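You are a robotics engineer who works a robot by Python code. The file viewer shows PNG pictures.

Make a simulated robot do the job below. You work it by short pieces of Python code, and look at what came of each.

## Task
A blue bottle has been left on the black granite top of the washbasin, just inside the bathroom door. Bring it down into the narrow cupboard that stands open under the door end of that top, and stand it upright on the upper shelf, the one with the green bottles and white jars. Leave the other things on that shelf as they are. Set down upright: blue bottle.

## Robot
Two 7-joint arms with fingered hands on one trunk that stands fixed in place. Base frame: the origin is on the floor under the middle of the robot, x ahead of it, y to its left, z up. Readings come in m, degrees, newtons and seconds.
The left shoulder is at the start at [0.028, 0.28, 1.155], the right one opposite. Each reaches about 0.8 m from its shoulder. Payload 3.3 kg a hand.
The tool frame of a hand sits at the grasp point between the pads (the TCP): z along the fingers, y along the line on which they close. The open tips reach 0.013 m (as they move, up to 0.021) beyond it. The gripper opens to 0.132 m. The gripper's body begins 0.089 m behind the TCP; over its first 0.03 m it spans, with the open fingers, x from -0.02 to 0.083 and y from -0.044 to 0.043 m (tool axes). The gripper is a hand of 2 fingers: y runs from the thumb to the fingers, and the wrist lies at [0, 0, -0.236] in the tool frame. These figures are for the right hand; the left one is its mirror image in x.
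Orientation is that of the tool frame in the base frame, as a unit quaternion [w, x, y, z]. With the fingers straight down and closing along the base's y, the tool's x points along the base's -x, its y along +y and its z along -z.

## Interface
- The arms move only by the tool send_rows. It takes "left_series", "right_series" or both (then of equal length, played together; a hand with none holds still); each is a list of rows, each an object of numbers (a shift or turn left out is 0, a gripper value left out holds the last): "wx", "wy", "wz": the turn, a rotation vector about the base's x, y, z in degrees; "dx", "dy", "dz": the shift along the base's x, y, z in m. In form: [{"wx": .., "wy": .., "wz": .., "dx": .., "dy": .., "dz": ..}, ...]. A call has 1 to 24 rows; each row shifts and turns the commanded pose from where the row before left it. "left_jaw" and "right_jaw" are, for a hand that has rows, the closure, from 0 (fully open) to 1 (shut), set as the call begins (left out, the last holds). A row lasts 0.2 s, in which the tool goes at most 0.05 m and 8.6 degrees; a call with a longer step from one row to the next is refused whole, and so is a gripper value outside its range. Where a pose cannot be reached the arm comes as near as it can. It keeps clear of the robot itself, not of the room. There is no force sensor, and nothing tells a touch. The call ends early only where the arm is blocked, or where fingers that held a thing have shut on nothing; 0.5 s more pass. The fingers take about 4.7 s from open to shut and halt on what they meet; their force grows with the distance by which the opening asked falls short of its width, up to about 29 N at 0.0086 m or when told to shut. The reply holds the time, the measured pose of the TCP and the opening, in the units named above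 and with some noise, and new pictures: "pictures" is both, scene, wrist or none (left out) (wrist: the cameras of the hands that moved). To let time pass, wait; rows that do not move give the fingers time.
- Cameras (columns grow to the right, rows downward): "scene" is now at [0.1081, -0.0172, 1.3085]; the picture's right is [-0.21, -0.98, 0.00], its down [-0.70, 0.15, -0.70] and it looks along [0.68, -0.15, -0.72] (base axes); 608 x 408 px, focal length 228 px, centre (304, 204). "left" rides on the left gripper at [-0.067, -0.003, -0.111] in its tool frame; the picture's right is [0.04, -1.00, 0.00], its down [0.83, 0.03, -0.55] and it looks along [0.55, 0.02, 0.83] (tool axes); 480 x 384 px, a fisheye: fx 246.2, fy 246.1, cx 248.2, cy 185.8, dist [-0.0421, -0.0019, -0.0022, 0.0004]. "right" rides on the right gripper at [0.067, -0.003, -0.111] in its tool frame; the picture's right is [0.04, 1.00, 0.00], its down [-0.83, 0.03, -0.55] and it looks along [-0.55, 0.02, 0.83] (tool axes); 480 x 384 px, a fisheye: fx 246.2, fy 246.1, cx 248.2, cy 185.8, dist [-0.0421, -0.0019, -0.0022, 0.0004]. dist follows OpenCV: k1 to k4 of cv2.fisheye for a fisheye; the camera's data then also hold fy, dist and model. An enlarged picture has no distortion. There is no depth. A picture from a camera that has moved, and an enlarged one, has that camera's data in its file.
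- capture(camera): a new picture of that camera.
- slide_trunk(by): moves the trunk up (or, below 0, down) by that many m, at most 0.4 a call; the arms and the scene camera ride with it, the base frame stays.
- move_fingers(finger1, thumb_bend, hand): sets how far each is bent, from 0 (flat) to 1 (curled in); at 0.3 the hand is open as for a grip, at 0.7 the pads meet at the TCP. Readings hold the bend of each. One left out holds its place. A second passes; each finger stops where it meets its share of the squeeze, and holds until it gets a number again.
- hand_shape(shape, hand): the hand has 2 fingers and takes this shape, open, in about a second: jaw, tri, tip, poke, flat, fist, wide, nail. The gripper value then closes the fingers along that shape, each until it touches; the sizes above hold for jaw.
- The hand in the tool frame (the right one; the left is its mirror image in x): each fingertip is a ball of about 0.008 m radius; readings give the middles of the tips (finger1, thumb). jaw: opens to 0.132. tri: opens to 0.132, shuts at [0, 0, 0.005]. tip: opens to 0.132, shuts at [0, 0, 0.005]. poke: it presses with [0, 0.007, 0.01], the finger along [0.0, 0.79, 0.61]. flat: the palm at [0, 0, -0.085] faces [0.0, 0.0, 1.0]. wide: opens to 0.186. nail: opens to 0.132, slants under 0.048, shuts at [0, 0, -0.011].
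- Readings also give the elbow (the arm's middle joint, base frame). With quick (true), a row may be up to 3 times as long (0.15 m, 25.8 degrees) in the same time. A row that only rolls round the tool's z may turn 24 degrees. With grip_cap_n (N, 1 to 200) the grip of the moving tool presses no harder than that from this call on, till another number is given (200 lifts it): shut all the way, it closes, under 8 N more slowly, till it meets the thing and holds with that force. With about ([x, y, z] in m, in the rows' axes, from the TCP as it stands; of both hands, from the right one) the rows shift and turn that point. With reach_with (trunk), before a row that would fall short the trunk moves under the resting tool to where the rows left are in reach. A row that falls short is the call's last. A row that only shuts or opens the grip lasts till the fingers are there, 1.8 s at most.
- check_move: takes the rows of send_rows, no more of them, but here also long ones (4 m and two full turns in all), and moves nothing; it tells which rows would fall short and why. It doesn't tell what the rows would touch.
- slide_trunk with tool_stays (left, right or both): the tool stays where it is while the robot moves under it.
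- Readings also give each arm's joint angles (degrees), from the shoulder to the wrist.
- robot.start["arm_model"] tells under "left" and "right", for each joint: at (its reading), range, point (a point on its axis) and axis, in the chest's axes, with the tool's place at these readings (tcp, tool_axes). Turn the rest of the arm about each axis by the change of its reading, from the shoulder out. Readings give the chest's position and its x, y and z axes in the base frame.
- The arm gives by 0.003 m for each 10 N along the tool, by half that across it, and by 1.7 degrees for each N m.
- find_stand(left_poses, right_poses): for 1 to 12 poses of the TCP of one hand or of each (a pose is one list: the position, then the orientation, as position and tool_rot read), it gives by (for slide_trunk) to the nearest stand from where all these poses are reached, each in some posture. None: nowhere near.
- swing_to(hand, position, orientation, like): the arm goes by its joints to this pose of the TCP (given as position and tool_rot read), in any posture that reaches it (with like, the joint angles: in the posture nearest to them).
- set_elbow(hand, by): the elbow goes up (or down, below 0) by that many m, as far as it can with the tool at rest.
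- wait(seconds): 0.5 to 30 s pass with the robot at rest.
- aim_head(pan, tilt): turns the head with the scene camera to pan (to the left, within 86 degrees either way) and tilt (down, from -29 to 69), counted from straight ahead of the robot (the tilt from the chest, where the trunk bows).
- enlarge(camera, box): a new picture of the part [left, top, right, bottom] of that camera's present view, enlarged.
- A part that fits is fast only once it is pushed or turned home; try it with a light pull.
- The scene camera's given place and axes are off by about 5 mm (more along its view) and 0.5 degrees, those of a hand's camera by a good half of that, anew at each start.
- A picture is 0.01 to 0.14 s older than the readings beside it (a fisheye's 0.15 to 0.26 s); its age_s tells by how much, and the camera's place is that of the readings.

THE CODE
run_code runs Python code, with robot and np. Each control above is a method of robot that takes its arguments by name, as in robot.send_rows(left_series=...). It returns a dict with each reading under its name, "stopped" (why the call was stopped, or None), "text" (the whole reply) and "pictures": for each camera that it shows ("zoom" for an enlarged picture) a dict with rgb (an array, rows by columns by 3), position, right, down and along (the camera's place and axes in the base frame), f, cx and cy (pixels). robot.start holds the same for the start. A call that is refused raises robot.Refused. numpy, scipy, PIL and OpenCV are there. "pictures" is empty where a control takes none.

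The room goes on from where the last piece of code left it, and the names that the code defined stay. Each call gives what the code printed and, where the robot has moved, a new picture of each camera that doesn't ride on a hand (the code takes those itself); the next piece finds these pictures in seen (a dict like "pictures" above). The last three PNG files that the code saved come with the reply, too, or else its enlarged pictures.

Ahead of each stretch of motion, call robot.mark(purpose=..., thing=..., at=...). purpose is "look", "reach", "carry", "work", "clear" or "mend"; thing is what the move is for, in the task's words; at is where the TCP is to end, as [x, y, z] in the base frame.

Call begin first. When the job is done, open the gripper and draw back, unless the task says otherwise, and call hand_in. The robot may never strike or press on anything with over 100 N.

Request:
begin()

```text
The code runs in /workdir/runs/start0.
t: 0.0
left_position: [0.3514, 0.2804, 1.0969]
left_tool_rot: [0.0, 0.0, 1.0, 0.0]
left_finger_gap: 0.1321
left_shape: jaw
left_bend: [0.3, 0.3]
left_fingertips: [[0.0, 0.0736, 0.0052], [0.0005, -0.0743, 0.0044]]
left_joint angles: [152.1, 30.4, -122.7, 102.9, -83.7, 48.5, -119.9]
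left_elbow: [0.1719, 0.4089, 1.3751]
right_position: [0.2933, -0.1858, 1.1901]
right_tool_rot: [-0.001, 0.0, 1.0, 0.0]
right_finger_gap: 0.132
right_shape: jaw
right_bend: [0.3, 0.3]
right_fingertips: [[0.0001, 0.0739, 0.0049], [-0.0001, -0.0744, 0.0048]]
right_joint angles: [167.8, 12.4, -122.0, 94.8, -83.8, 71.1, 63.5]
right_elbow: [0.1135, -0.3186, 1.4307]
trunk travel left (down, up): [-0.436, 0.325]
chest position: [0.0109, 0.0006, 1.1551]
chest axes: [[0.9992, 0.0002, -0.0408], [-0.0002, 1.0, -0.0005], [0.0408, 0.0005, 0.9992]]
head pan, tilt: [-12.3, 45.5]
at 0 s; pictures: scene
```

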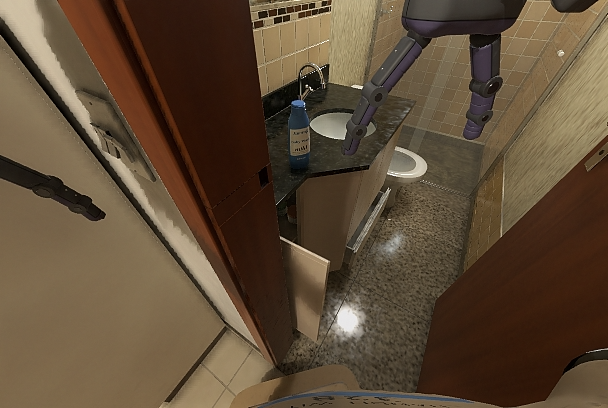

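```python
import numpy as np, json
from PIL import Image
print({k:v for k,v in robot.start.items() if k not in('pictures','text')})
p=robot.start['pictures']['scene']; print({k:v for k,v in p.items() if k!='rgb'})
def save(p,n,s=1):
    im=Image.fromarray(np.asarray(p['rgb']).astype(np.uint8))
    if s!=1: im=im.resize((int(im.width*s),int(im.height*s)),Image.LANCZOS)
    im.save(n)
z=robot.enlarge(camera='scene',box=[230,60,430,360])['pictures']['zoom'];save(z,'z.png')
print({k:v for k,v in z.items() if k!='rgb'}, z['rgb'].shape)
r=robot.capture(camera='right')['pictures']['right'];save(r,'r.png',2)
l=robot.capture(camera='left')['pictures']['left'];save(l,'l.png',2)
print({k:v for k,v in r.items() if k!='rgb'})
```

```text
{'stopped': None, 't': 0.0, 'left_position': [0.3514, 0.2804, 1.0969], 'left_tool_rot': [0.0, 0.0, 1.0, 0.0], 'left_finger_gap': 0.1321, 'left_shape': 'jaw', 'left_bend': [0.3, 0.3], 'left_fingertips': [[0.0, 0.0736, 0.0052], [0.0005, -0.0743, 0.0044]], 'left_joint angles': [152.1, 30.4, -122.7, 102.9, -83.7, 48.5, -119.9], 'left_elbow': [0.1719, 0.4089, 1.3751], 'right_position': [0.2933, -0.1858, 1.1901], 'right_tool_rot': [-0.001, 0.0, 1.0, 0.0], 'right_finger_gap': 0.132, 'right_shape': 'jaw', 'right_bend': [0.3, 0.3], 'right_fingertips': [[0.0001, 0.0739, 0.0049], [-0.0001, -0.0744, 0.0048]], 'right_joint angles': [167.8, 12.4, -122.0, 94.8, -83.8, 71.1, 63.5], 'right_elbow': [0.1135, -0.3186, 1.4307], 'trunk travel left (down, up)': [-0.436, 0.325], 'chest position': [0.0109, 0.0006, 1.1551], 'chest axes': [[0.9992, 0.0002, -0.0408], [-0.0002, 1.0, -0.0005], [0.0408, 0.0005, 0.9992]], 'head pan, tilt': [-12.3, 45.5], 'arm_model': {'left': {'at': [152.15, 30.37, -122.72, 102.9, -83.71, 48.49, -119.94], 'range': [[-66.0, 170.0], [-23.0, 147.0],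 [-147.0, 147.0], [2.0, 144.0], [-84.0, 84.0], [-115.0, 115.0], [-172.0, 172.0]], 'point': [[0.0166, 0.2136, 0.001], [0.0166, 0.2796, 0.001], [0.0517, 0.3237, 0.0678], [0.1525, 0.4062, 0.2271], [0.2807, 0.2531, 0.2393], [0.3286, 0.2795, 0.1944], [0.3309, 0.2796, 0.1395]], 'axis': [[0.0, -1.0, -0.0005], [-0.8855, -0.0003, 0.4647], [-0.4009, -0.5052, -0.7642], [0.618, 0.4667, -0.6327], [-0.5418, -0.3304, -0.7729], [-0.4986, 0.8666, -0.0209], [-0.0428, -0.0005, 0.9991]], 'slides': [False, False, False, False, False, False, False], 'tcp': [0.3387, 0.2797, -0.0417], 'tool_axes': [[-0.9991, 0.0, -0.0428], [0.0, 1.0, 0.0005], [0.0428, 0.0005, -0.9991]]}, 'right': {'at': [167.8, 12.39, -121.99, 94.78, -83.75, 71.11, 63.51], 'range': [[-66.0, 170.0], [-23.0, 147.0], [-147.0, 147.0], [2.0, 144.0], [-84.0, 84.0], [-115.0, 115.0], [-172.0, 172.0]], 'point': [[0.0166, -0.2148, 0.0007], [0.0166, -0.2808, 0.0007], [0.0344, -0.2996, 0.0841], [0.0917, -0.32, 0.2808], [0.2051, -0.1571, 0.3055], [0.266, -0.187, 0.2851], [0.2683, -0.187, 0.2302]], 'axis': [[0.0, -1.0, -0.0005], [0.978, 0.0001, -0.2085], [0.2037, -0.2151, 0.9551], [-0.8058, 0.5173, 0.2884], [0.2493, -0.1454, 0.9575], [0.4464, 0.8946, 0.0196], [0.0424, 0.0007, -0.9991]], 'slides': [False, False, False, False, False, False, False], 'tcp': [0.276, -0.1869, 0.049], 'tool_axes': [[-0.9991, 0.0009, -0.0424], [0.0008, 1.0, 0.0008], [0.0424, 0.0007, -0.9991]]}}}
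{'position': array([ 0.1081, -0.0172,  1.3085]), 'right': array([-0.2132, -0.977 ,  0.0011]), 'down': array([-0.699 ,  0.1517, -0.6988]), 'along': array([ 0.6826, -0.1498, -0.7153]), 'f': 228.3, 'cx': 304.0, 'cy': 204.0, 'age_s': 0.046}
{'position': array([ 0.1081, -0.0172,  1.3085]), 'right': array([-0.2132, -0.977 ,  0.0011]), 'down': array([-0.699 ,  0.1517, -0.6988]), 'along': array([ 0.6826, -0.1498, -0.7153]), 'f': 310.4, 'cx': 268.6, 'cy': 195.8, 'age_s': 0.046} (408, 608, 3)
{'position': array([ 0.2254, -0.1882,  1.3018]), 'right': array([-4.130e-02,  9.992e-01, -7.000e-04]), 'down': array([0.8333, 0.0349, 0.5519]), 'along': array([ 0.5514,  0.0222, -0.8339]), 'f': 246.2, 'cx': 248.2, 'cy': 185.8, 'fy': 246.1, 'dist': array([-0.0421, -0.0019, -0.0022,  0.0004]), 'model': 'fisheye', 'age_s': 0.208}
at 0 s; pictures: z.png, r.png, l.png
```

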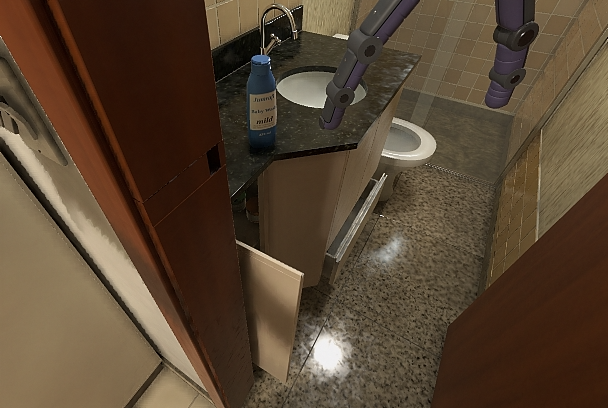

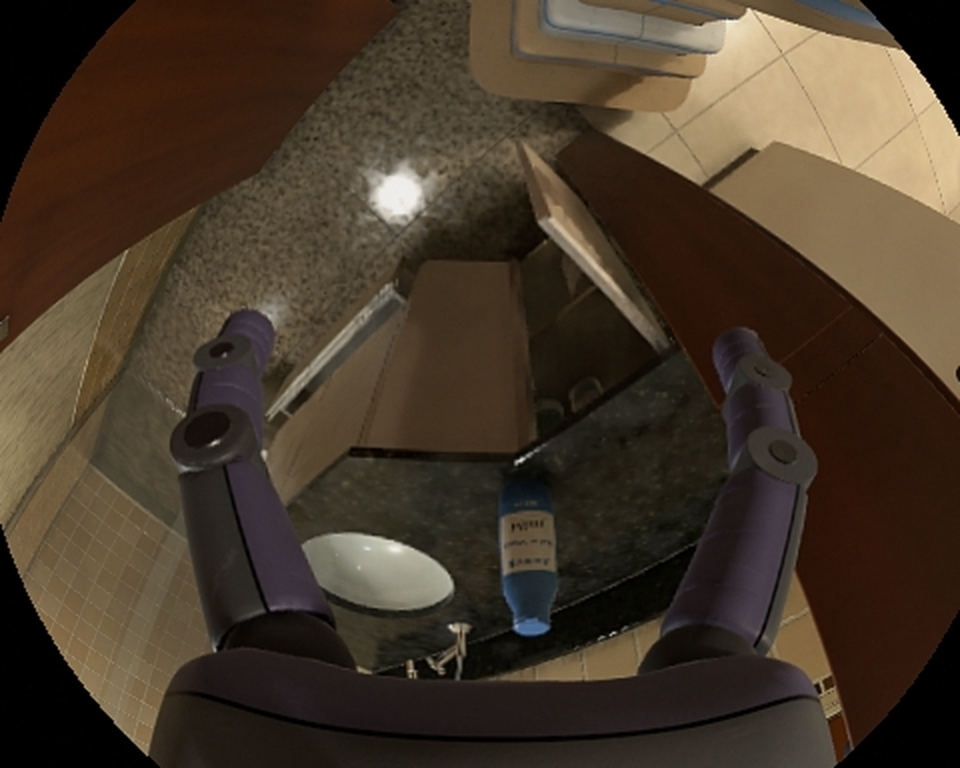

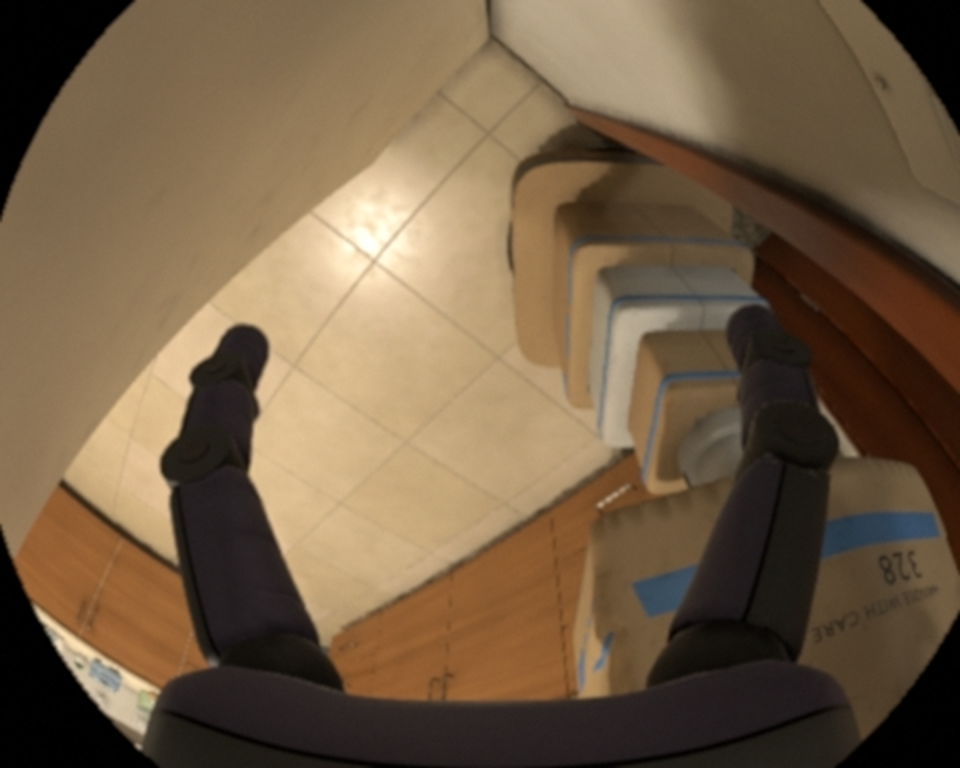

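```python
S0=robot.capture(camera='scene')['pictures']['scene'];R0=r;L0=l
def zoom(cam,box,n,s=1.6):
    z=robot.enlarge(camera=cam,box=box)['pictures']['zoom'];save(z,n,s)
    print(n,{k:v for k,v in z.items() if k!='rgb'}, z['rgb'].shape)
    return z
A1=zoom('scene',[240,85,390,185],'a1.png')
A2=zoom('scene',[235,165,385,265],'a2.png')
B1=zoom('right',[160,180,360,340],'b1.png',2)
```

```text
a1.png {'position': array([ 0.1081, -0.0172,  1.3085]), 'right': array([-0.2132, -0.977 ,  0.0011]), 'down': array([-0.699 ,  0.1517, -0.6988]), 'along': array([ 0.6826, -0.1498, -0.7153]), 'f': 925.2, 'cx': 259.4, 'cy': 483.7, 'age_s': 0.046} (408, 608, 3)
a2.png {'position': array([ 0.1081, -0.0172,  1.3085]), 'right': array([-0.2132, -0.977 ,  0.0011]), 'down': array([-0.699 ,  0.1517, -0.6988]), 'along': array([ 0.6826, -0.1498, -0.7153]), 'f': 925.2, 'cx': 279.7, 'cy': 159.4, 'age_s': 0.046} (408, 608, 3)
b1.png {'position': array([ 0.2254, -0.1882,  1.3018]), 'right': array([-4.130e-02,  9.992e-01, -7.000e-04]), 'down': array([0.8333, 0.0349, 0.5519]), 'along': array([ 0.5514,  0.0222, -0.8339]), 'f': 456.4, 'cx': 206.4, 'cy': 57.0, 'age_s': 0.208} (480, 480, 3)
at 0 s; pictures: a1.png, a2.png, b1.png
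```

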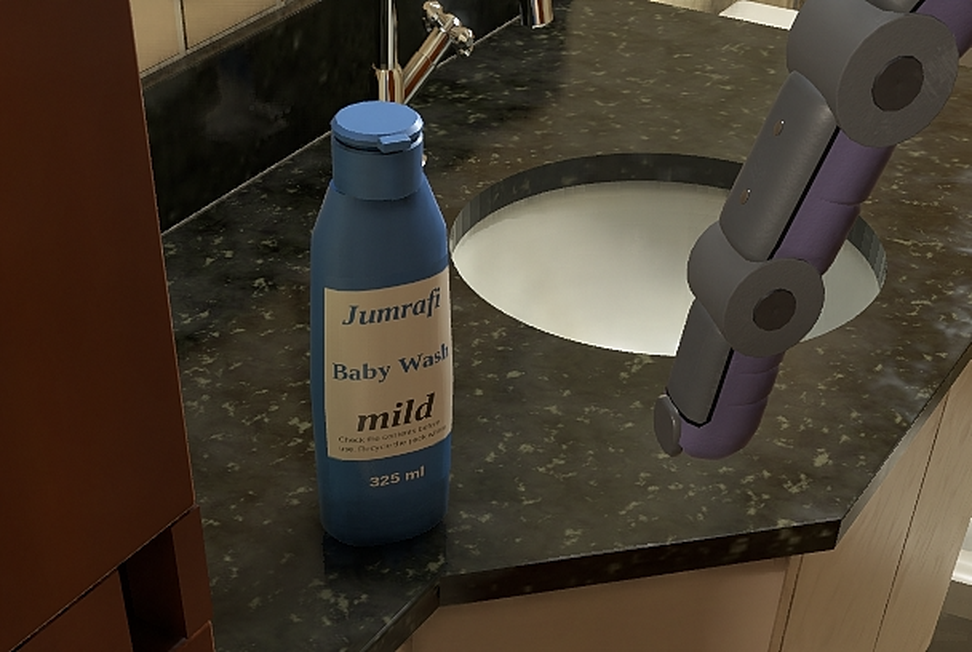

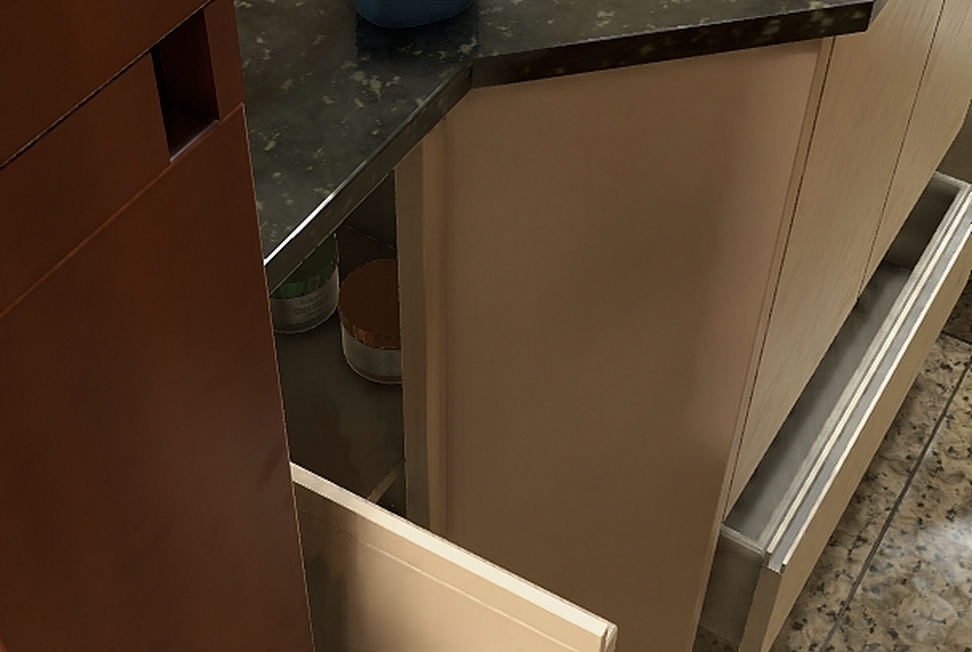

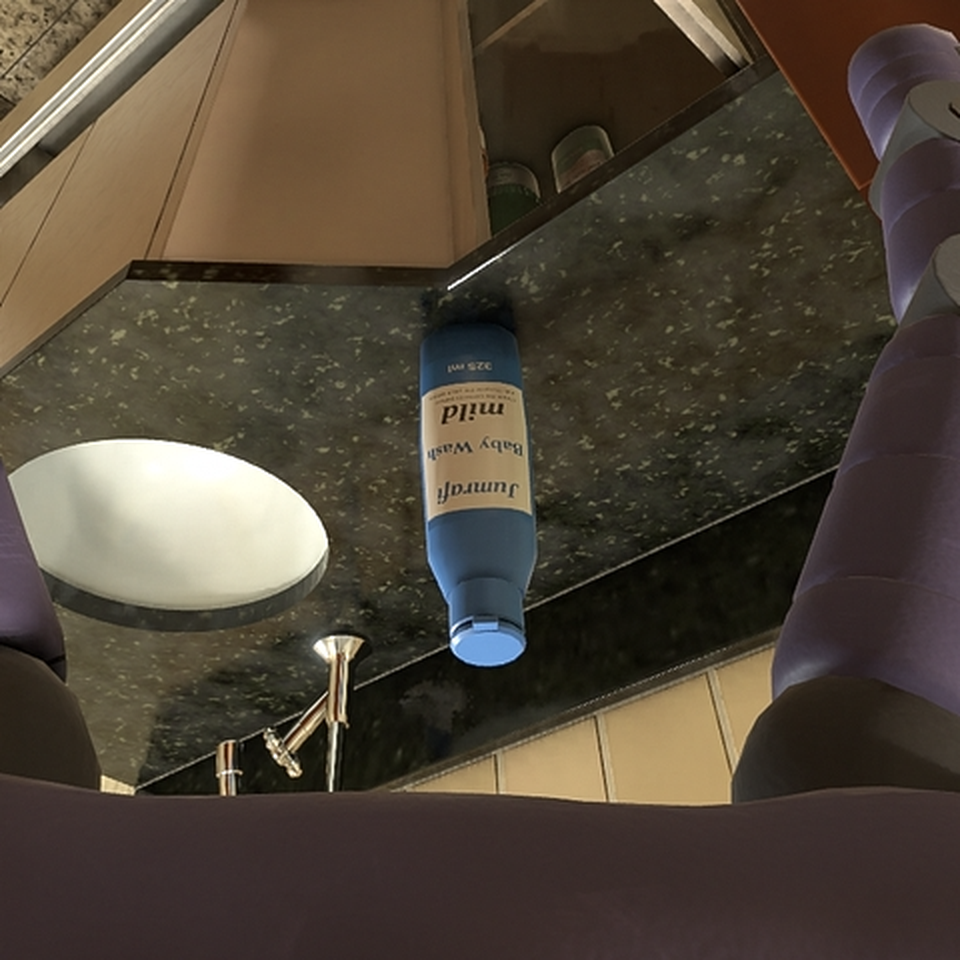

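```python
import cv2
np.set_printoptions(precision=4,suppress=True)
def ray(p,u,v,s=1):
    u=(u+0.5)/s-0.5 if s!=1 else u; v=(v+0.5)/s-0.5 if s!=1 else v
    if p.get('model')=='fisheye':
        K=np.array([[p['f'],0,p['cx']],[0,p['fy'],p['cy']],[0,0,1]])
        x,y=cv2.fisheye.undistortPoints(np.array([[[u,v]]],float),K,np.array(p['dist'],float))[0,0]
    else: x=(u-p['cx'])/p['f'];y=(v-p['cy'])/p['f']
    d=np.array(p['right'])*x+np.array(p['down'])*y+np.array(p['along'])
    return np.array(p['position']),d/np.linalg.norm(d)
def tri(*rs):
    A=np.zeros((3,3));b=np.zeros(3)
    for o,d in rs:
        M=np.eye(3)-np.outer(d,d);A+=M;b+=M@o
    X=np.linalg.solve(A,b)
    return X,[round(float(np.linalg.norm(np.cross(X-o,d))),4) for o,d in rs]
def onz(r,z):
    o,d=r;return o+d*(z-o[2])/d[2]
def proj(p,X,s=1):
    X=np.atleast_2d(X)-np.array(p['position'])
    c=np.stack([X@np.array(p['right']),X@np.array(p['down']),X@np.array(p['along'])],1)
    if p.get('model')=='fisheye':
        rr=np.hypot(c[:,0],c[:,1]);th=np.arctan2(rr,c[:,2]);k=p['dist']
        td=th*(1+k[0]*th**2+k[1]*th**4+k[2]*th**6+k[3]*th**8)
        uv=np.stack([p['f']*td*c[:,0]/rr+p['cx'],p['fy']*td*c[:,1]/rr+p['cy']],1)
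    else: uv=np.stack([p['f']*c[:,0]/c[:,2]+p['cx'],p['f']*c[:,1]/c[:,2]+p['cy']],1)
    return (uv+0.5)*s-0.5
print('captop',tri(ray(A1,377,120,1.6),ray(B1,487,648,2)))
print('inner corner top',tri(ray(A1,441,577,1.6),ray(B1,447,289,2)))
print('inner corner bot',tri(ray(A1,440,604,1.6),ray(B1,447,267,2)))
print('outer corner top',tri(ray(A1,840,519,1.6),ray(B1,128,279,2)))
print('outer corner bot',tri(ray(A1,835,548,1.6),ray(B1,132,260,2)))
print('325',tri(ray(A1,397,477,1.6),ray(B1,470,366,2)))
print('label TL',tri(ray(A1,325,289,1.6),ray(B1,532,516,2)))
print('label BL',tri(ray(A1,329,457,1.6),ray(B1,521,388,2)))
B2=zoom('right',[235,60,355,240],'b2.png',2)
B3=zoom('right',[245,140,345,240],'b3.png',2)
A3=zoom('scene',[200,220,425,370],'a3.png')
```

```text
captop (array([ 0.7024, -0.1314,  1.0662]), [0.0, 0.0])
inner corner top (array([ 0.6453, -0.1485,  0.8732]), [0.0021, 0.0021])
inner corner bot (array([ 0.6402, -0.1478,  0.8597]), [0.0034, 0.0034])
outer corner top (array([ 0.6493, -0.3536,  0.8708]), [0.0038, 0.0038])
outer corner bot (array([ 0.651 , -0.3561,  0.8513]), [0.004, 0.004])
325 (array([ 0.6731, -0.1335,  0.9124]), [0.0023, 0.0023])
label TL (array([ 0.6825, -0.1042,  1.006 ]), [0.0003, 0.0003])
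label BL (array([ 0.6761, -0.1024,  0.9259]), [0.0021, 0.0021])
b2.png {'position': array([ 0.2254, -0.1882,  1.3018]), 'right': array([-0.0413,  0.9992, -0.0007]), 'down': array([0.8333, 0.0349, 0.5519]), 'along': array([ 0.5514,  0.0222, -0.8339]), 'f': 555.6, 'cx': 109.7, 'cy': 345.3, 'age_s': 0.208} (480, 480, 3)
b3.png {'position': array([ 0.2254, -0.1882,  1.3018]), 'right': array([-0.0413,  0.9992, -0.0007]), 'down': array([0.8333, 0.0349, 0.5519]), 'along': array([ 0.5514,  0.0222, -0.8339]), 'f': 1092.4, 'cx': 14.3, 'cy': 219.0, 'age_s': 0.208} (480, 480, 3)
a3.png {'position': array([ 0.1081, -0.0172,  1.3085]), 'right': array([-0.2132, -0.977 ,  0.0011]), 'down': array([-0.699 ,  0.1517, -0.6988]), 'along': array([ 0.6826, -0.1498, -0.7153]), 'f': 616.8, 'cx': 281.0, 'cy': -41.9, 'age_s': 0.046} (408, 608, 3)
at 0 s; pictures: b2.png, b3.png, a3.png
```

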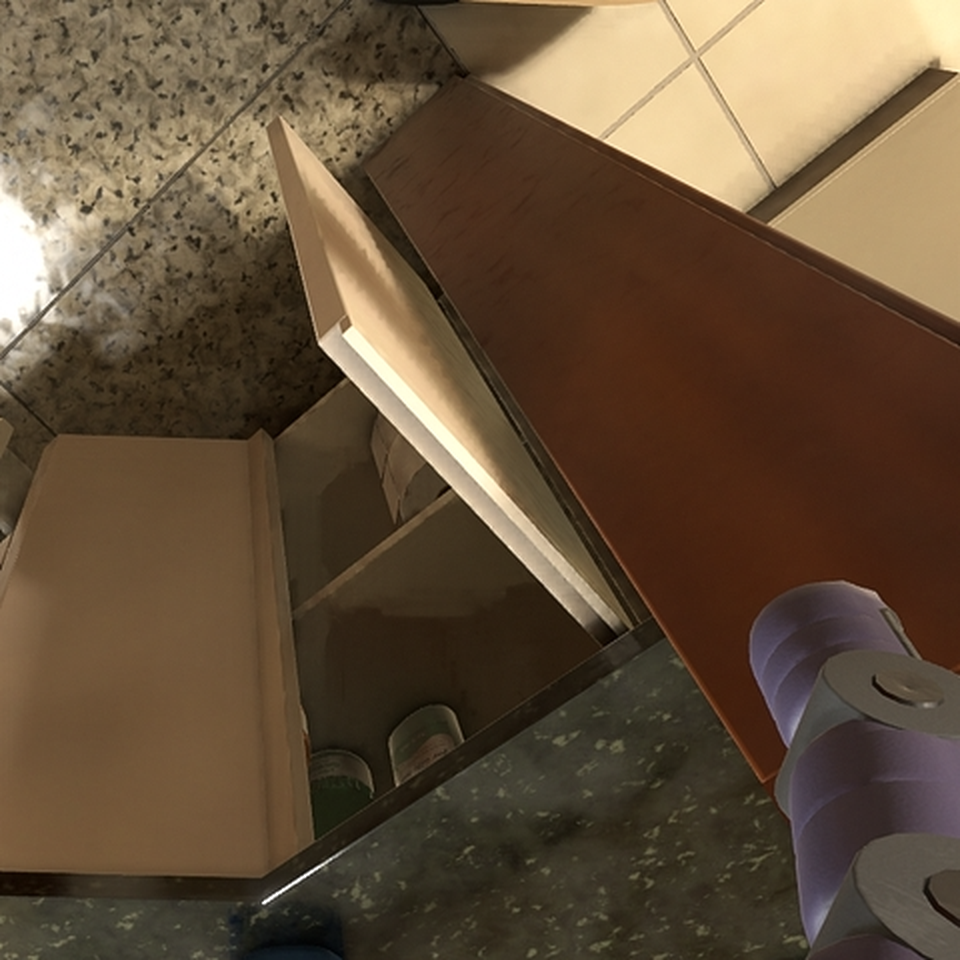

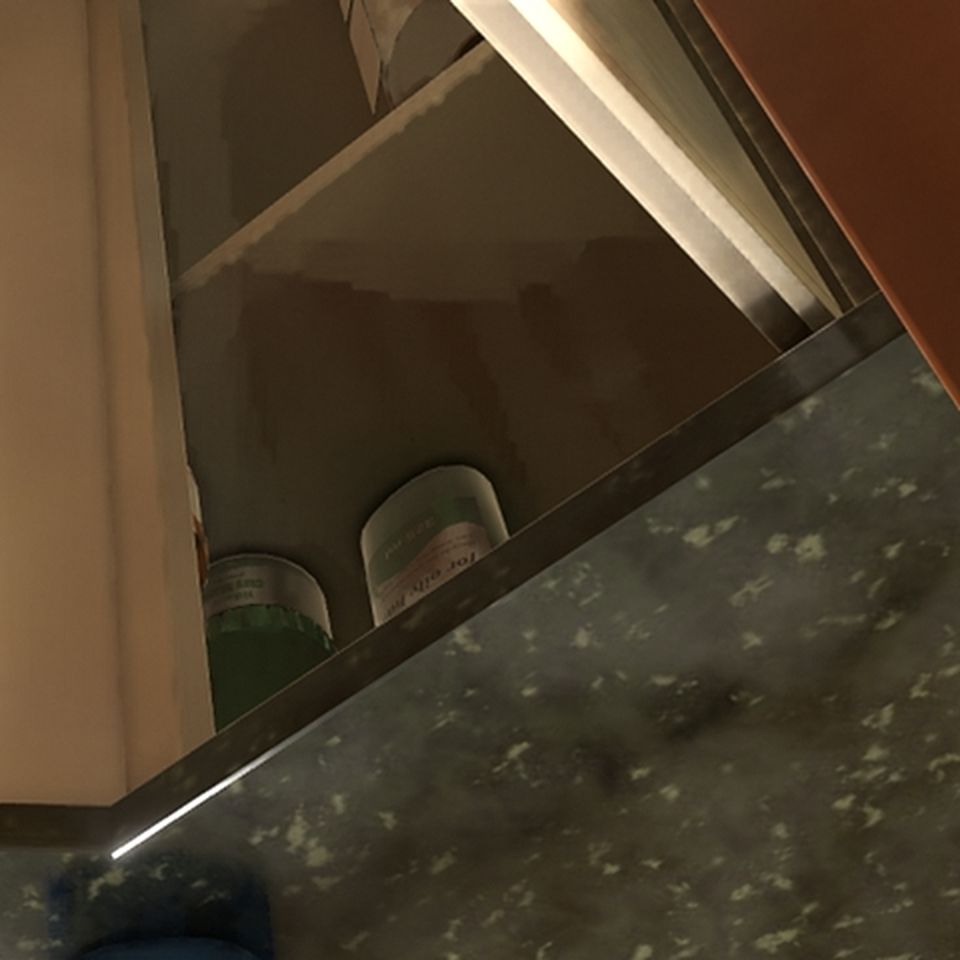

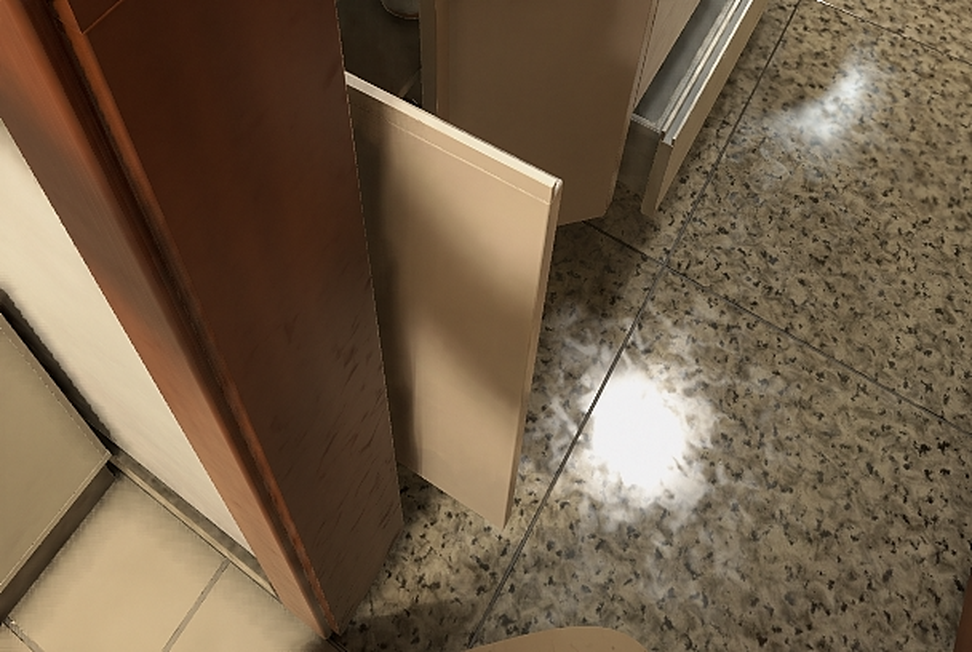

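```python
print('door top outer-face corner',tri(ray(A3,554,183,1.6),ray(B2,346,323,2)))
print('door top inner-face corner',tri(ray(A3,562,181,1.6),ray(B2,320,343,2)))
print('door bot corner',tri(ray(A3,503,530,1.6),ray(B2,278,116,2)))
print('jamb floor inner',tri(ray(A3,404,526,1.6),ray(B2,364,166,2)), onz(ray(A3,404,526,1.6),0),onz(ray(B2,364,166,2),0))
print('jamb floor outer',tri(ray(A3,335,634,1.6),ray(B2,460,76,2)),onz(ray(A3,335,634,1.6),0),onz(ray(B2,460,76,2),0))
print('panel bottom right',tri(ray(A3,604,217,1.6),ray(B2,57,435,2)))
zt=0.872
print('top edge', [onz(ray(B2,u,v,2),zt) for u,v in [(263,903),(330,860),(667,640)]], [onz(ray(A2,u,v,1.6),zt) for u,v in [(472,60),(265,262)]])
print('top edge bottom', [onz(ray(B2,u,v,2),zt-.02) for u,v in [(265,876),(652,618)]], [onz(ray(A2,u,v,1.6),zt-.02) for u,v in [(470,88),(270,293)]])
print('back edge',[onz(ray(B1,u,v,2),zt) for u,v in [(835,467),(530,609),(150,783)]])
for z in (0.80,0.82,0.84):
  print('door top',z,[onz(ray(B2,u,v,2),z) for u,v in [(320,343),(603,648),(348,326),(628,630)]],[onz(ray(A3,u,v,1.6),z) for u,v in [(560,180),(345,72)]])
for z in (0.4,0.45,0.5,0.55,0.6):
  print('shelf edge',z,[onz(ray(B3,u,v,2),z) for u,v in [(182,293),(492,52)]],[onz(ray(A2,u,v,1.6),z) for u,v in [(402,461),(366,499)]])
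  print('  jar',onz(ray(B3,245,553,2),z),onz(ray(A2,295,333,1.6),z))
```

```text
door top outer-face corner (array([ 0.3499, -0.1298,  0.8524]), [0.0058, 0.0058])
door top inner-face corner (array([ 0.3627, -0.1385,  0.8318]), [0.0041, 0.0041])
door bot corner (array([ 0.3467, -0.1289,  0.1946]), [0.0058, 0.0058])
jamb floor inner (array([ 0.3992, -0.0343,  0.0803]), [0.0048, 0.0048]) [ 0.4224 -0.0325  0.    ] [ 0.4065 -0.0273  0.    ]
jamb floor outer (array([0.3181, 0.0519, 0.0728]), [0.0065, 0.0065]) [0.3361 0.0602 0.    ] [0.3182 0.0617 0.    ]
panel bottom right (array([ 0.6591, -0.3407,  0.1732]), [0.0053, 0.0053])
top edge [array([ 0.6434, -0.1483,  0.872 ]), array([ 0.6116, -0.1157,  0.872 ]), array([0.4736, 0.0231, 0.872 ])] [array([ 0.6485, -0.1473,  0.872 ]), array([ 0.5368, -0.0345,  0.872 ])]
top edge bottom [array([ 0.6426, -0.1466,  0.852 ]), array([0.4737, 0.0229, 0.852 ])] [array([ 0.6522, -0.1475,  0.852 ]), array([ 0.538, -0.035,  0.852])]
back edge [array([0.8165, 0.1559, 0.872 ]), array([ 1.0268, -0.0526,  0.872 ]), array([ 1.3998, -0.4288,  0.872 ])]
door top 0.8 [array([ 0.3683, -0.1377,  0.8   ]), array([0.5215, 0.0261, 0.8   ]), array([ 0.3602, -0.126 ,  0.8   ]), array([0.5101, 0.0366, 0.8   ])] [array([ 0.3847, -0.1434,  0.8   ]), array([ 0.4874, -0.0326,  0.8   ])]
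door top 0.82 [array([ 0.3626, -0.1397,  0.82  ]), array([0.5097, 0.0175, 0.82  ]), array([ 0.3549, -0.1284,  0.82  ]), array([0.4987, 0.0276, 0.82  ])] [array([ 0.3738, -0.1384,  0.82  ]), array([ 0.4725, -0.032 ,  0.82  ])]
door top 0.84 [array([ 0.3569, -0.1417,  0.84  ]), array([0.4979, 0.009 , 0.84  ]), array([ 0.3495, -0.1309,  0.84  ]), array([0.4874, 0.0187, 0.84  ])] [array([ 0.3629, -0.1335,  0.84  ]), array([ 0.4576, -0.0314,  0.84  ])]
shelf edge 0.4 [array([ 0.736 , -0.0952,  0.4   ]), array([0.608 , 0.0322, 0.4   ])] [array([ 0.7702, -0.1273,  0.4   ]), array([ 0.7419, -0.0947,  0.4   ])]
  jar [ 0.8874 -0.0507  0.4   ] [ 0.915  -0.0667  0.4   ]
shelf edge 0.45 [array([ 0.7077, -0.1003,  0.45  ]), array([0.5867, 0.02  , 0.45  ])] [array([ 0.7338, -0.1213,  0.45  ]), array([ 0.707 , -0.0904,  0.45  ])]
  jar [ 0.8507 -0.0583  0.45  ] [ 0.8706 -0.064   0.45  ]
shelf edge 0.5 [array([ 0.6794, -0.1055,  0.5   ]), array([0.5655, 0.0078, 0.5   ])] [array([ 0.6973, -0.1152,  0.5   ]), array([ 0.6722, -0.0862,  0.5   ])]
  jar [ 0.814  -0.0659  0.5   ] [ 0.8262 -0.0613  0.5   ]
shelf edge 0.55 [array([ 0.6511, -0.1107,  0.55  ]), array([ 0.5443, -0.0044,  0.55  ])] [array([ 0.6609, -0.1091,  0.55  ]), array([ 0.6373, -0.0819,  0.55  ])]
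  jar [ 0.7773 -0.0736  0.55  ] [ 0.7817 -0.0585  0.55  ]
shelf edge 0.6 [array([ 0.6228, -0.1158,  0.6   ]), array([ 0.5231, -0.0167,  0.6   ])] [array([ 0.6245, -0.1031,  0.6   ]), array([ 0.6024, -0.0776,  0.6   ])]
  jar [ 0.7406 -0.0812  0.6   ] [ 0.7373 -0.0558  0.6   ]
at 0 s; pictures: none, as the robot has not moved
```

```python
def uv(X):
    X=np.asarray(X);return np.array([(X[0]-X[1])/2**.5,(X[0]+X[1])/2**.5,X[2]])
def xy(u,v,z): return np.array([(u+v)/2**.5,(v-u)/2**.5,z])
print('wood door bottom',[ (onz(ray(S0,a,b),0.01),uv(onz(ray(S0,a,b),0.01))) for a,b in [(437,298),(418,392)]],[uv(onz(ray(R0,a,b,2),0.01)) for a,b in [(257,175),(398,8)]])
print('left panel bottom',[ uv(onz(ray(A3,a,b,1.6),0.0)) for a,b in [(116,472),(3,620),(270,592)]],[uv(onz(ray(L0,a,b,2),0.0)) for a,b in [(490,36),(372,162),(62,482),(570,105)]])
print('left panel corner',uv(tri(ray(A3,110,456,1.6),ray(B2,957,72,2))[0]))
def zoomg(cam,box,n,s=2,g=0.6):
    z=robot.enlarge(camera=cam,box=box)['pictures']['zoom']
    im=Image.fromarray((255*(z['rgb']/255.)**g).astype(np.uint8));im=im.resize((int(im.width*s),int(im.height*s)),Image.LANCZOS);im.save(n)
    return z
A4=zoomg('scene',[245,96,360,174],'a4.png')
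B4=zoomg('right',[222,236,306,320],'b4.png')
A5=zoomg('scene',[0,20,260,300],'a5.png',1.6,1)
```

```text
wood door bottom [(array([ 0.4586, -0.8676,  0.01  ]), array([ 0.9378, -0.2892,  0.01  ])), (array([ 0.1086, -0.5332,  0.01  ]), array([ 0.4539, -0.3002,  0.01  ]))] [array([ 0.9188, -0.3006,  0.01  ]), array([ 0.3116, -0.3213,  0.01  ])]
left panel bottom [array([0.181 , 0.6012, 0.    ]), array([0.0074, 0.5961, 0.    ]), array([0.1867, 0.3652, 0.    ])] [array([0.185 , 0.5932, 0.    ]), array([-0.2435,  0.5978,  0.    ]), array([-2.7926,  1.2969,  0.    ]), array([0.1859, 0.3358, 0.    ])]
left panel corner [0.1227 0.243  0.853 ]
at 0 s; pictures: a4.png, b4.png, a5.png
```

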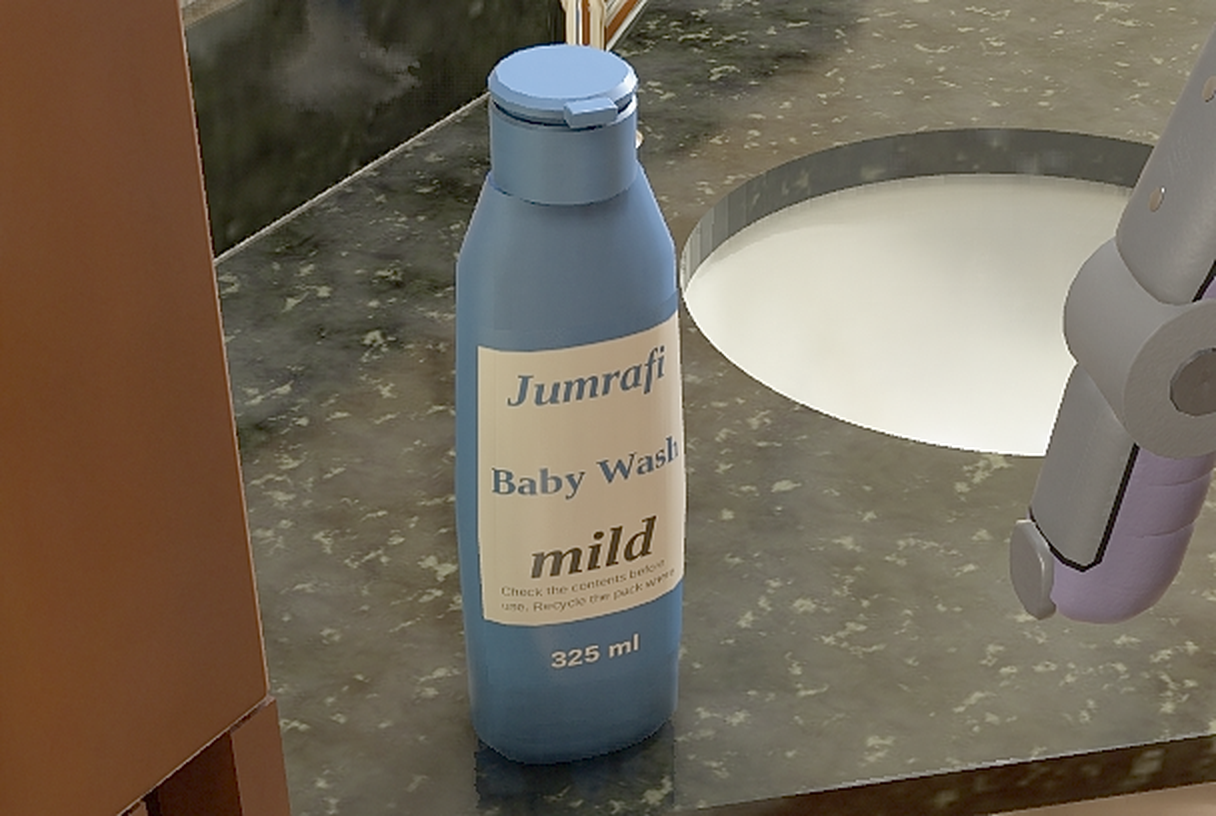

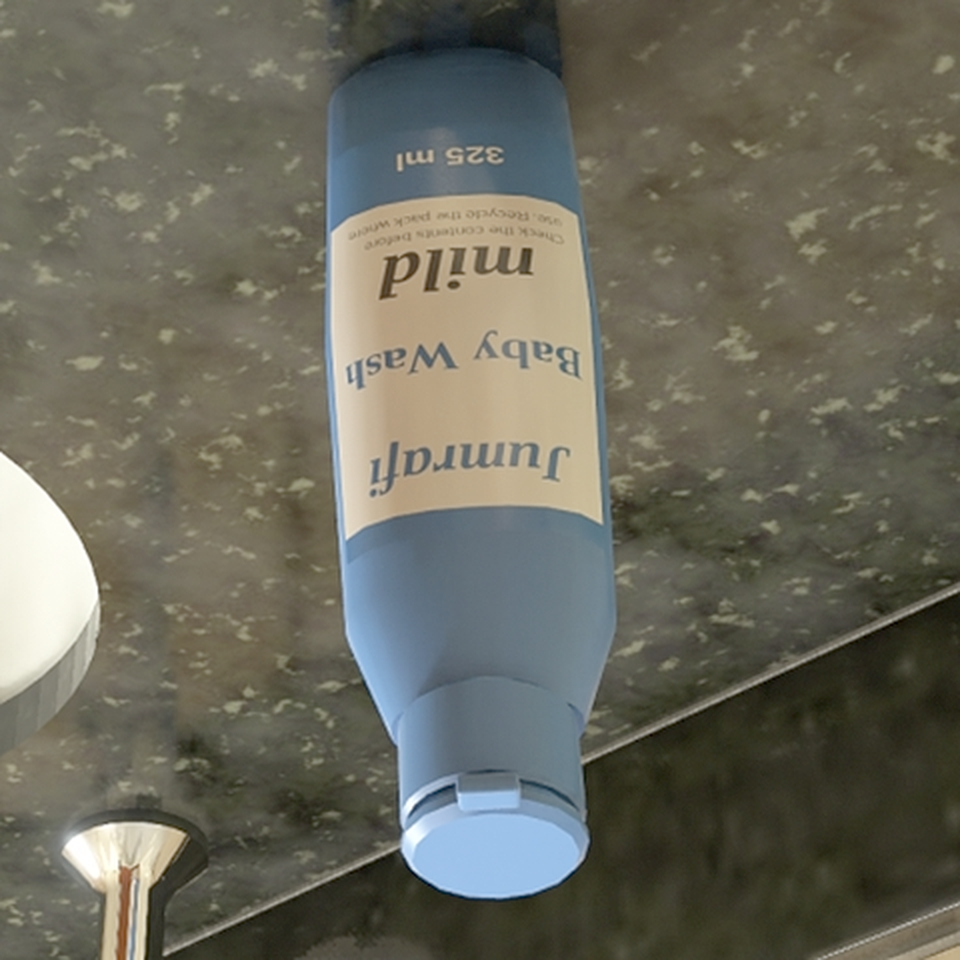

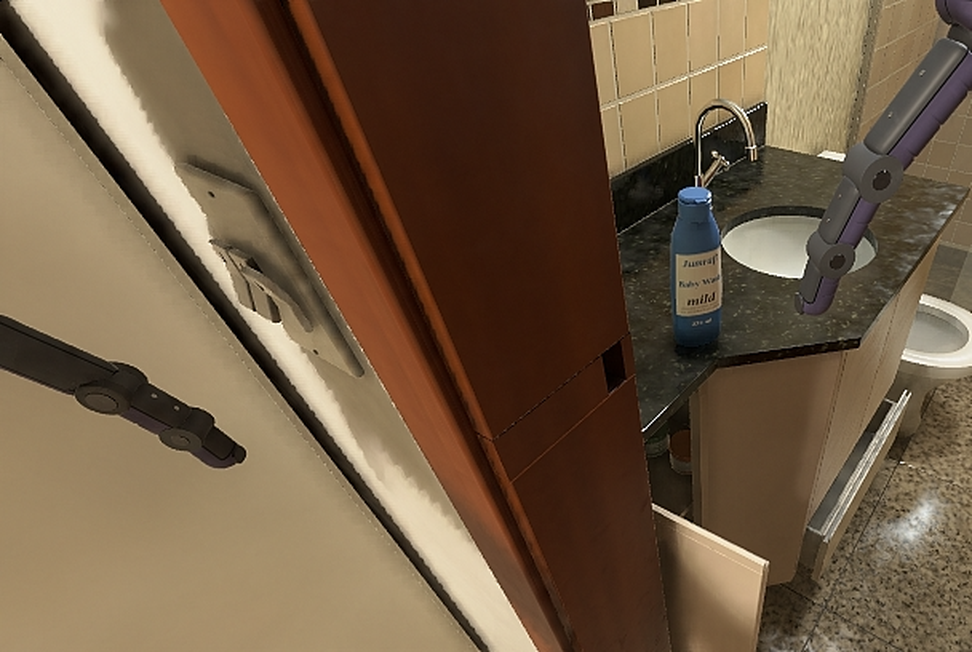

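```python
C=tri(ray(A4,562,70,2),ray(B4,494,860,2));print('cap',C);C=C[0]
print('tab',tri(ray(A4,593,110,2),ray(B4,488,793,2)))
print('tab on z',onz(ray(A4,593,110,2),C[2]-0.003)-C,onz(ray(B4,488,793,2),C[2]-0.003)-C)
def edge(p,a,b,s=2):
    o,d=ray(p,a,b,s);t=((C-o)[:2]@d[:2])/(d[:2]@d[:2]);X=o+t*d;return round(float(np.linalg.norm((X-C)[:2])),4),round(X[2],3)
print([edge(B4,*q) for q in [(346,632),(616,625),(330,380),(599,380),(329,110),(567,100),(399,760),(582,760)]])
print([edge(A4,*q) for q in [(457,262),(678,255),(456,480),(686,480),(472,715),(677,705),(491,140),(637,140)]])
for nm,p,a,b,z in [('labeltop',B4,(603,525),(346,540),1.004),('labelbot',B4,(582,214),(332,232),0.926),('tabB',B4,(519,792),(459,794),1.063),('tabA',A4,(571,114),(616,107),1.063),('325A',A4,(552,668),(639,651),0.908),('325B',B4,(502,147),(398,151),0.908),('labA',A4,(479,346),(679,314),1.004)]:
    P=onz(ray(p,*a,2),z);Q=onz(ray(p,*b,2),z);d=P-Q;print(nm,P,Q,np.degrees(np.arctan2(d[1],d[0]))-90)
print('base front',onz(ray(B4,448,48,2),0.872),onz(ray(A4,585,759,2),0.872))
from scipy.spatial.transform import Rotation as Rot
from scipy.optimize import least_squares
M=robot.start['arm_model']['right']
CH=np.array(robot.start['chest position']);CA=np.array(robot.start['chest axes']).T
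def fk(q,dz=0):
    R=np.eye(3);t=np.zeros(3);pts=[]
    for i in range(7):
        p=np.array(M['point'][i]);a=np.array(M['axis'][i]);a=a/np.linalg.norm(a)
        pts.append(R@p+t)
        Ri=Rot.from_rotvec(a*np.radians(q[i]-M['at'][i])).as_matrix()
        t=R@(p-Ri@p)+t;R=R@Ri
    tcp=R@np.array(M['tcp'])+t;T=R@np.array(M['tool_axes']).T
    o=CH+[0,0,dz]
    return CA@tcp+o,CA@T,np.array(pts)@CA.T+o
print(fk(robot.start['right_joint angles']))
```

```text
cap (array([ 0.7015, -0.1311,  1.068 ]), [0.0002, 0.0002])
tab (array([ 0.6782, -0.1342,  1.067 ]), [0.0001, 0.0001])
tab on z [-0.0183 -0.0041 -0.003 ] [-0.0197 -0.0027 -0.003 ]
[(0.0294, np.float64(1.02)), (0.0301, np.float64(1.021)), (0.0325, np.float64(0.955)), (0.033, np.float64(0.959)), (0.0322, np.float64(0.869)), (0.0336, np.float64(0.87)), (0.0186, np.float64(1.048)), (0.0198, np.float64(1.049))]
[(0.0284, np.float64(1.019)), (0.0297, np.float64(1.02)), (0.0319, np.float64(0.955)), (0.0331, np.float64(0.954)), (0.0309, np.float64(0.874)), (0.0319, np.float64(0.877)), (0.0183, np.float64(1.051)), (0.0188, np.float64(1.05))]
labeltop [ 0.6849 -0.1038  1.004 ] [ 0.693  -0.1608  1.004 ] 8.107412347294272
labelbot [ 0.6748 -0.1018  0.926 ] [ 0.6842 -0.1637  0.926 ] 8.61869517550808
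tabB [ 0.685  -0.1271  1.063 ] [ 0.6863 -0.1391  1.063 ] 6.08252677358189
tabA [ 0.6867 -0.1304  1.063 ] [ 0.6884 -0.1421  1.063 ] 8.350434411623368
325A [ 0.6773 -0.1205  0.908 ] [ 0.6803 -0.147   0.908 ] 6.514958246065461
325B [ 0.6717 -0.1208  0.908 ] [ 0.6743 -0.1472  0.908 ] 5.641543322323557
labA [ 0.6879 -0.1051  1.004 ] [ 0.694  -0.1605  1.004 ] 6.272806582822497
base front [ 0.6743 -0.1326  0.872 ] [ 0.68   -0.1304  0.872 ]
(array([ 0.2887, -0.1865,  1.1928]), array([[-1.    ,  0.0014,  0.0014],
       [ 0.0014,  1.    , -0.0003],
       [-0.0014, -0.0002, -1.    ]]), array([[ 0.0276, -0.2142,  1.1552],
       [ 0.0276, -0.2802,  1.1553],
       [ 0.0488, -0.299 ,  1.2379],
       [ 0.114 , -0.3193,  1.4321],
       [ 0.2284, -0.1564,  1.452 ],
       [ 0.2883, -0.1863,  1.4291],
       [ 0.2884, -0.1864,  1.3742]]))
at 0 s; pictures: none, as the robot has not moved
```

```python
def ori(az,pit,up=False):
    a,p=np.radians([az,pit]);z=np.array([np.cos(a)*np.cos(p),np.sin(a)*np.cos(p),-np.sin(p)]);y=np.array([-np.sin(a),np.cos(a),0])
    if up:y=-y
    return np.stack([np.cross(y,z),y,z],1)
def quat(R):
    q=Rot.from_matrix(R).as_quat();return [float(q[3]),*map(float,q[:3])]
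def mat(q): return Rot.from_quat([*q[1:],q[0]]).as_matrix()
lo,hi=np.array(M['range']).T
def ik(P,R,q0,dz=0,w=1e-4):
    def f(q):
        p,T,_=fk(q,dz);return np.r_[(p-P),0.3*Rot.from_matrix(T@R.T).as_rotvec(),w*np.radians(q-q0)]
    s=least_squares(f,np.clip(q0,lo+.1,hi-.1),bounds=(lo,hi),max_nfev=60);return s.x,np.linalg.norm(s.fun[:6])
rng=np.random.default_rng(0)
for up in (False,True):
  for nm,P,az,dz in [('grasp',np.array([0.70,-0.131,0.987]),8,-0.2),('place',xy(0.45,0.45,0.64),45,-0.36)]:
    print(up,nm)
    out=[]
    for k in range(14):
        q,e=ik(P,ori(az,20,up),rng.uniform(lo,hi),dz)
        if e<1e-3: out.append((q,fk(q,dz)[2][3]))
    for q,el in sorted(out,key=lambda t:t[1][2]): print('  ',q.round(),el.round(3),uv(el).round(3))
```

```text
False grasp
   [ 70. -12. -12.  74.  16. -72. -96.] [ 0.301 -0.214  0.875] [0.364 0.062 0.875]
   [ 80.   5. -27.  70. -39. -66. -29.] [ 0.317 -0.295  0.917] [0.433 0.016 0.917]
   [ 90.  12. -45.  67. -50. -55.  -4.] [ 0.317 -0.321  0.963] [ 0.451 -0.003  0.963]
   [ 91.  13. -47.  67. -51. -54.  -2.] [ 0.317 -0.323  0.967] [ 0.452 -0.004  0.967]
   [102.  16. -68.  66. -52. -42.  17.] [ 0.309 -0.335  1.013] [ 0.456 -0.018  1.013]
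   [114.  16. -93.  68. -48. -29.  35.] [ 0.295 -0.334  1.062] [ 0.445 -0.028  1.062]
   [ 135.    4. -140.   72.  -27.  -10.   70.] [ 0.256 -0.284  1.138] [ 0.382 -0.02   1.138]
False place
   [ 54.   2. -21.  71. -46. -33. -53.] [ 0.274 -0.281  0.637] [ 0.392 -0.005  0.637]
   [ 78.  21. -77.  76. -22. -13. -11.] [ 0.303 -0.357  0.734] [ 0.467 -0.038  0.734]
   [  91.   21. -101.   77.   -9.  -10.    6.] [ 0.31  -0.357  0.785] [ 0.471 -0.033  0.785]
   [ 104.   15. -127.   77.    6.  -10.   24.] [ 0.312 -0.334  0.838] [ 0.457 -0.015  0.838]
True grasp
   [ 72.  -3. -17.  74. -14. -72. 118.] [ 0.31  -0.256  0.882] [0.4   0.038 0.882]
   [ 75.   1. -21.  72. -28. -70. 135.] [ 0.314 -0.276  0.897] [0.417 0.027 0.897]
   [ 76.   2. -22.  72. -30. -69. 138.] [ 0.315 -0.279  0.9  ] [0.42  0.025 0.9  ]
   [ 113.   16.  -91.   68.  -48.  -30. -146.] [ 0.296 -0.335  1.057] [ 0.446 -0.027  1.057]
   [ 124.   13. -114.   70.  -40.  -19. -129.] [ 0.279 -0.32   1.1  ] [ 0.423 -0.029  1.1  ]
   [ 128.   11. -123.   71.  -36.  -16. -123.] [ 0.272 -0.31   1.114] [ 0.412 -0.027  1.114]
True place
   [ 50.  -8.  -3.  70. -49. -44. 110.] [ 0.261 -0.237  0.624] [0.352 0.017 0.624]
   [ 49. -22.  18.  71. -46. -57.  86.] [ 0.244 -0.177  0.627] [0.298 0.047 0.627]
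   [ 68.  17. -56.  74. -32. -19. 154.] [ 0.294 -0.34   0.691] [ 0.449 -0.033  0.691]
   [ 72.  19. -65.  75. -28. -16. 161.] [ 0.299 -0.349  0.709] [ 0.458 -0.036  0.709]
   [ 80.  21. -80.  76. -20. -13. 171.] [ 0.304 -0.358  0.74 ] [ 0.468 -0.038  0.74 ]
   [ 81.  21. -81.  76. -20. -13. 172.] [ 0.305 -0.358  0.742] [ 0.469 -0.038  0.742]
   [ 100.   18. -119.   77.    1.   -9. -162.] [ 0.312 -0.345  0.82 ] [ 0.464 -0.023  0.82 ]
   [ 112.    7. -147.   76.   18.  -12. -141.] [ 0.31 -0.3   0.87] [0.431 0.007 0.87 ]
at 0 s; pictures: none, as the robot has not moved
```

```python
from scipy.spatial.transform import Slerp
from math import comb
cmdP=np.array(robot.start['right_position']);cmdR=mat(robot.start['right_tool_rot'])
def ease(t): return t*t*(3-2*t)
def plan(ctrl,R1,n,rs=(0,1),P0=None,R0_=None):
    P0=cmdP if P0 is None else P0;R0_=cmdR if R0_ is None else R0_
    pts=[P0]+[np.array(c,float) for c in ctrl];m=len(pts)-1
    sl=Slerp([0,1],Rot.from_matrix([R0_,R1]));out=[]
    for i in range(1,n+1):
        t=i/n;s=0.25*t+0.75*ease(t)
        P=sum(comb(m,k)*s**k*(1-s)**(m-k)*pts[k] for k in range(m+1))
        out.append((P,sl(float(np.clip((s-rs[0])/(rs[1]-rs[0]),0,1))).as_matrix()))
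    return out
def torows(path):
    P,R=cmdP,cmdR;rows=[]
    for p,r_ in path:
        d=p-P;w=np.degrees(Rot.from_matrix(r_@R.T).as_rotvec())
        rows.append(dict(zip(['dx','dy','dz','wx','wy','wz'],map(float,np.r_[d,w]))));P,R=p,r_
    return rows
def show(r):
    print({k:r[k] for k in r if k.startswith('right') or k in('t','stopped','chest position','trunk travel left (down, up)')})
def go(path,**kw):
    global cmdP,cmdR,last
    last=robot.send_rows(right_series=torows(path),**kw);cmdP,cmdR=path[-1];show(last)
    print('err',np.array(last['right_position'])-cmdP,np.degrees(Rot.from_matrix(mat(last['right_tool_rot'])@cmdR.T).as_rotvec()))
    return last
h=np.array([np.cos(np.radians(8)),np.sin(np.radians(8)),0])
G=np.array([0.7005,-0.131,0.986])-0.003*h;RG=ori(8,30)
PG=G-0.085*h+[0,0,0.022]
path=plan([[0.42,-0.185,1.10],PG-0.08*h+[0,0,0.025],PG],RG,14)
rows=torows(path);print(np.array([list(r.values()) for r in rows]).round(3))
print(robot.check_move(right_series=torows(path+plan([G],RG,4,P0=PG,R0_=RG)))['text'])
q=np.array(robot.start['right_joint angles'])
for P,R in path:
    q,e=ik(P,R,q);pts=fk(q)[2];print(q.round(),round(e,4),uv(pts[3]).round(3),uv(pts[5]).round(3),uv(P+0.083*R[:,1]).round(3))
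```

```text
[[ 0.011  0.    -0.008  0.121 -1.728  0.209]
 [ 0.018  0.001 -0.013  0.203 -2.909  0.351]
 [ 0.024  0.001 -0.017  0.272 -3.893  0.47 ]
 [ 0.028  0.002 -0.019  0.327 -4.68   0.566]
 [ 0.031  0.003 -0.02   0.369 -5.271  0.637]
 [ 0.033  0.004 -0.02   0.396 -5.665  0.684]
 [ 0.032  0.005 -0.019  0.41  -5.861  0.708]
 [ 0.031  0.005 -0.017  0.41  -5.861  0.708]
 [ 0.029  0.005 -0.015  0.396 -5.665  0.684]
 [ 0.025  0.005 -0.012  0.369 -5.271  0.637]
 [ 0.021  0.004 -0.009  0.327 -4.68   0.566]
 [ 0.017  0.003 -0.007  0.272 -3.893  0.47 ]
 [ 0.012  0.002 -0.004  0.203 -2.909  0.351]
 [ 0.007  0.001 -0.002  0.121 -1.728  0.209]]
every row is in reach
right fingertips at the last pose, as now bent (base frame): [[0.689, -0.058, 0.985], [0.71, -0.205, 0.985]]
[ 165.   14. -120.   96.  -82.   67.   67.] 0.0 [ 0.32  -0.142  1.427] [0.342 0.079 1.419] [0.287 0.142 1.183]
[ 162.   16. -118.   98.  -78.   61.   71.] 0.0 [ 0.335 -0.141  1.421] [0.347 0.083 1.405] [0.3   0.155 1.17 ]
[ 159.   18. -117.  101.  -75.   53.   76.] 0.0 [ 0.351 -0.139  1.413] [0.352 0.089 1.387] [0.315 0.173 1.154]
[ 156.   19. -116.  103.  -71.   44.   79.] 0.0 [ 0.366 -0.134  1.403] [0.359 0.096 1.364] [0.333 0.194 1.135]
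[ 152.   20. -117.  105.  -67.   35.   82.] 0.0 [ 0.379 -0.125  1.393] [0.365 0.104 1.338] [0.352 0.217 1.115]
[ 148.   20. -118.  107.  -64.   24.   83.] 0.0 [ 0.391 -0.115  1.382] [0.372 0.113 1.31 ] [0.371 0.243 1.095]
[ 144.   20. -120.  108.  -60.   14.   84.] 0.0 [ 0.401 -0.102  1.37 ] [0.378 0.123 1.279] [0.39  0.269 1.076]
[ 141.   19. -122.  108.  -56.    4.   83.] 0.0 [ 0.409 -0.088  1.357] [0.384 0.132 1.249] [0.407 0.293 1.059]
[ 140.   15. -130.  108.  -48.   -5.   84.] 0.0 [ 0.404 -0.072  1.354] [0.39  0.141 1.219] [0.423 0.317 1.044]
[ 139.   11. -137.  106.  -39.  -12.   85.] 0.0 [ 0.397 -0.055  1.351] [0.395 0.15  1.192] [0.437 0.337 1.031]
[ 138.    7. -144.  105.  -31.  -18.   86.] 0.0 [ 0.386 -0.036  1.347] [0.401 0.157 1.168] [0.448 0.354 1.022]
[ 134.    6. -145.  103.  -29.  -24.   85.] 0.0 [ 0.391 -0.025  1.334] [0.406 0.162 1.149] [0.458 0.368 1.015]
[ 132.    5. -147.  101.  -27.  -28.   84.] 0.0 [ 0.393 -0.017  1.325] [0.409 0.167 1.135] [0.465 0.377 1.01 ]
[ 131.    5. -147.  100.  -26.  -30.   83.] 0.0 [ 0.397 -0.014  1.318] [0.412 0.169 1.126] [0.469 0.382 1.008]
at 0 s; pictures: scene
```

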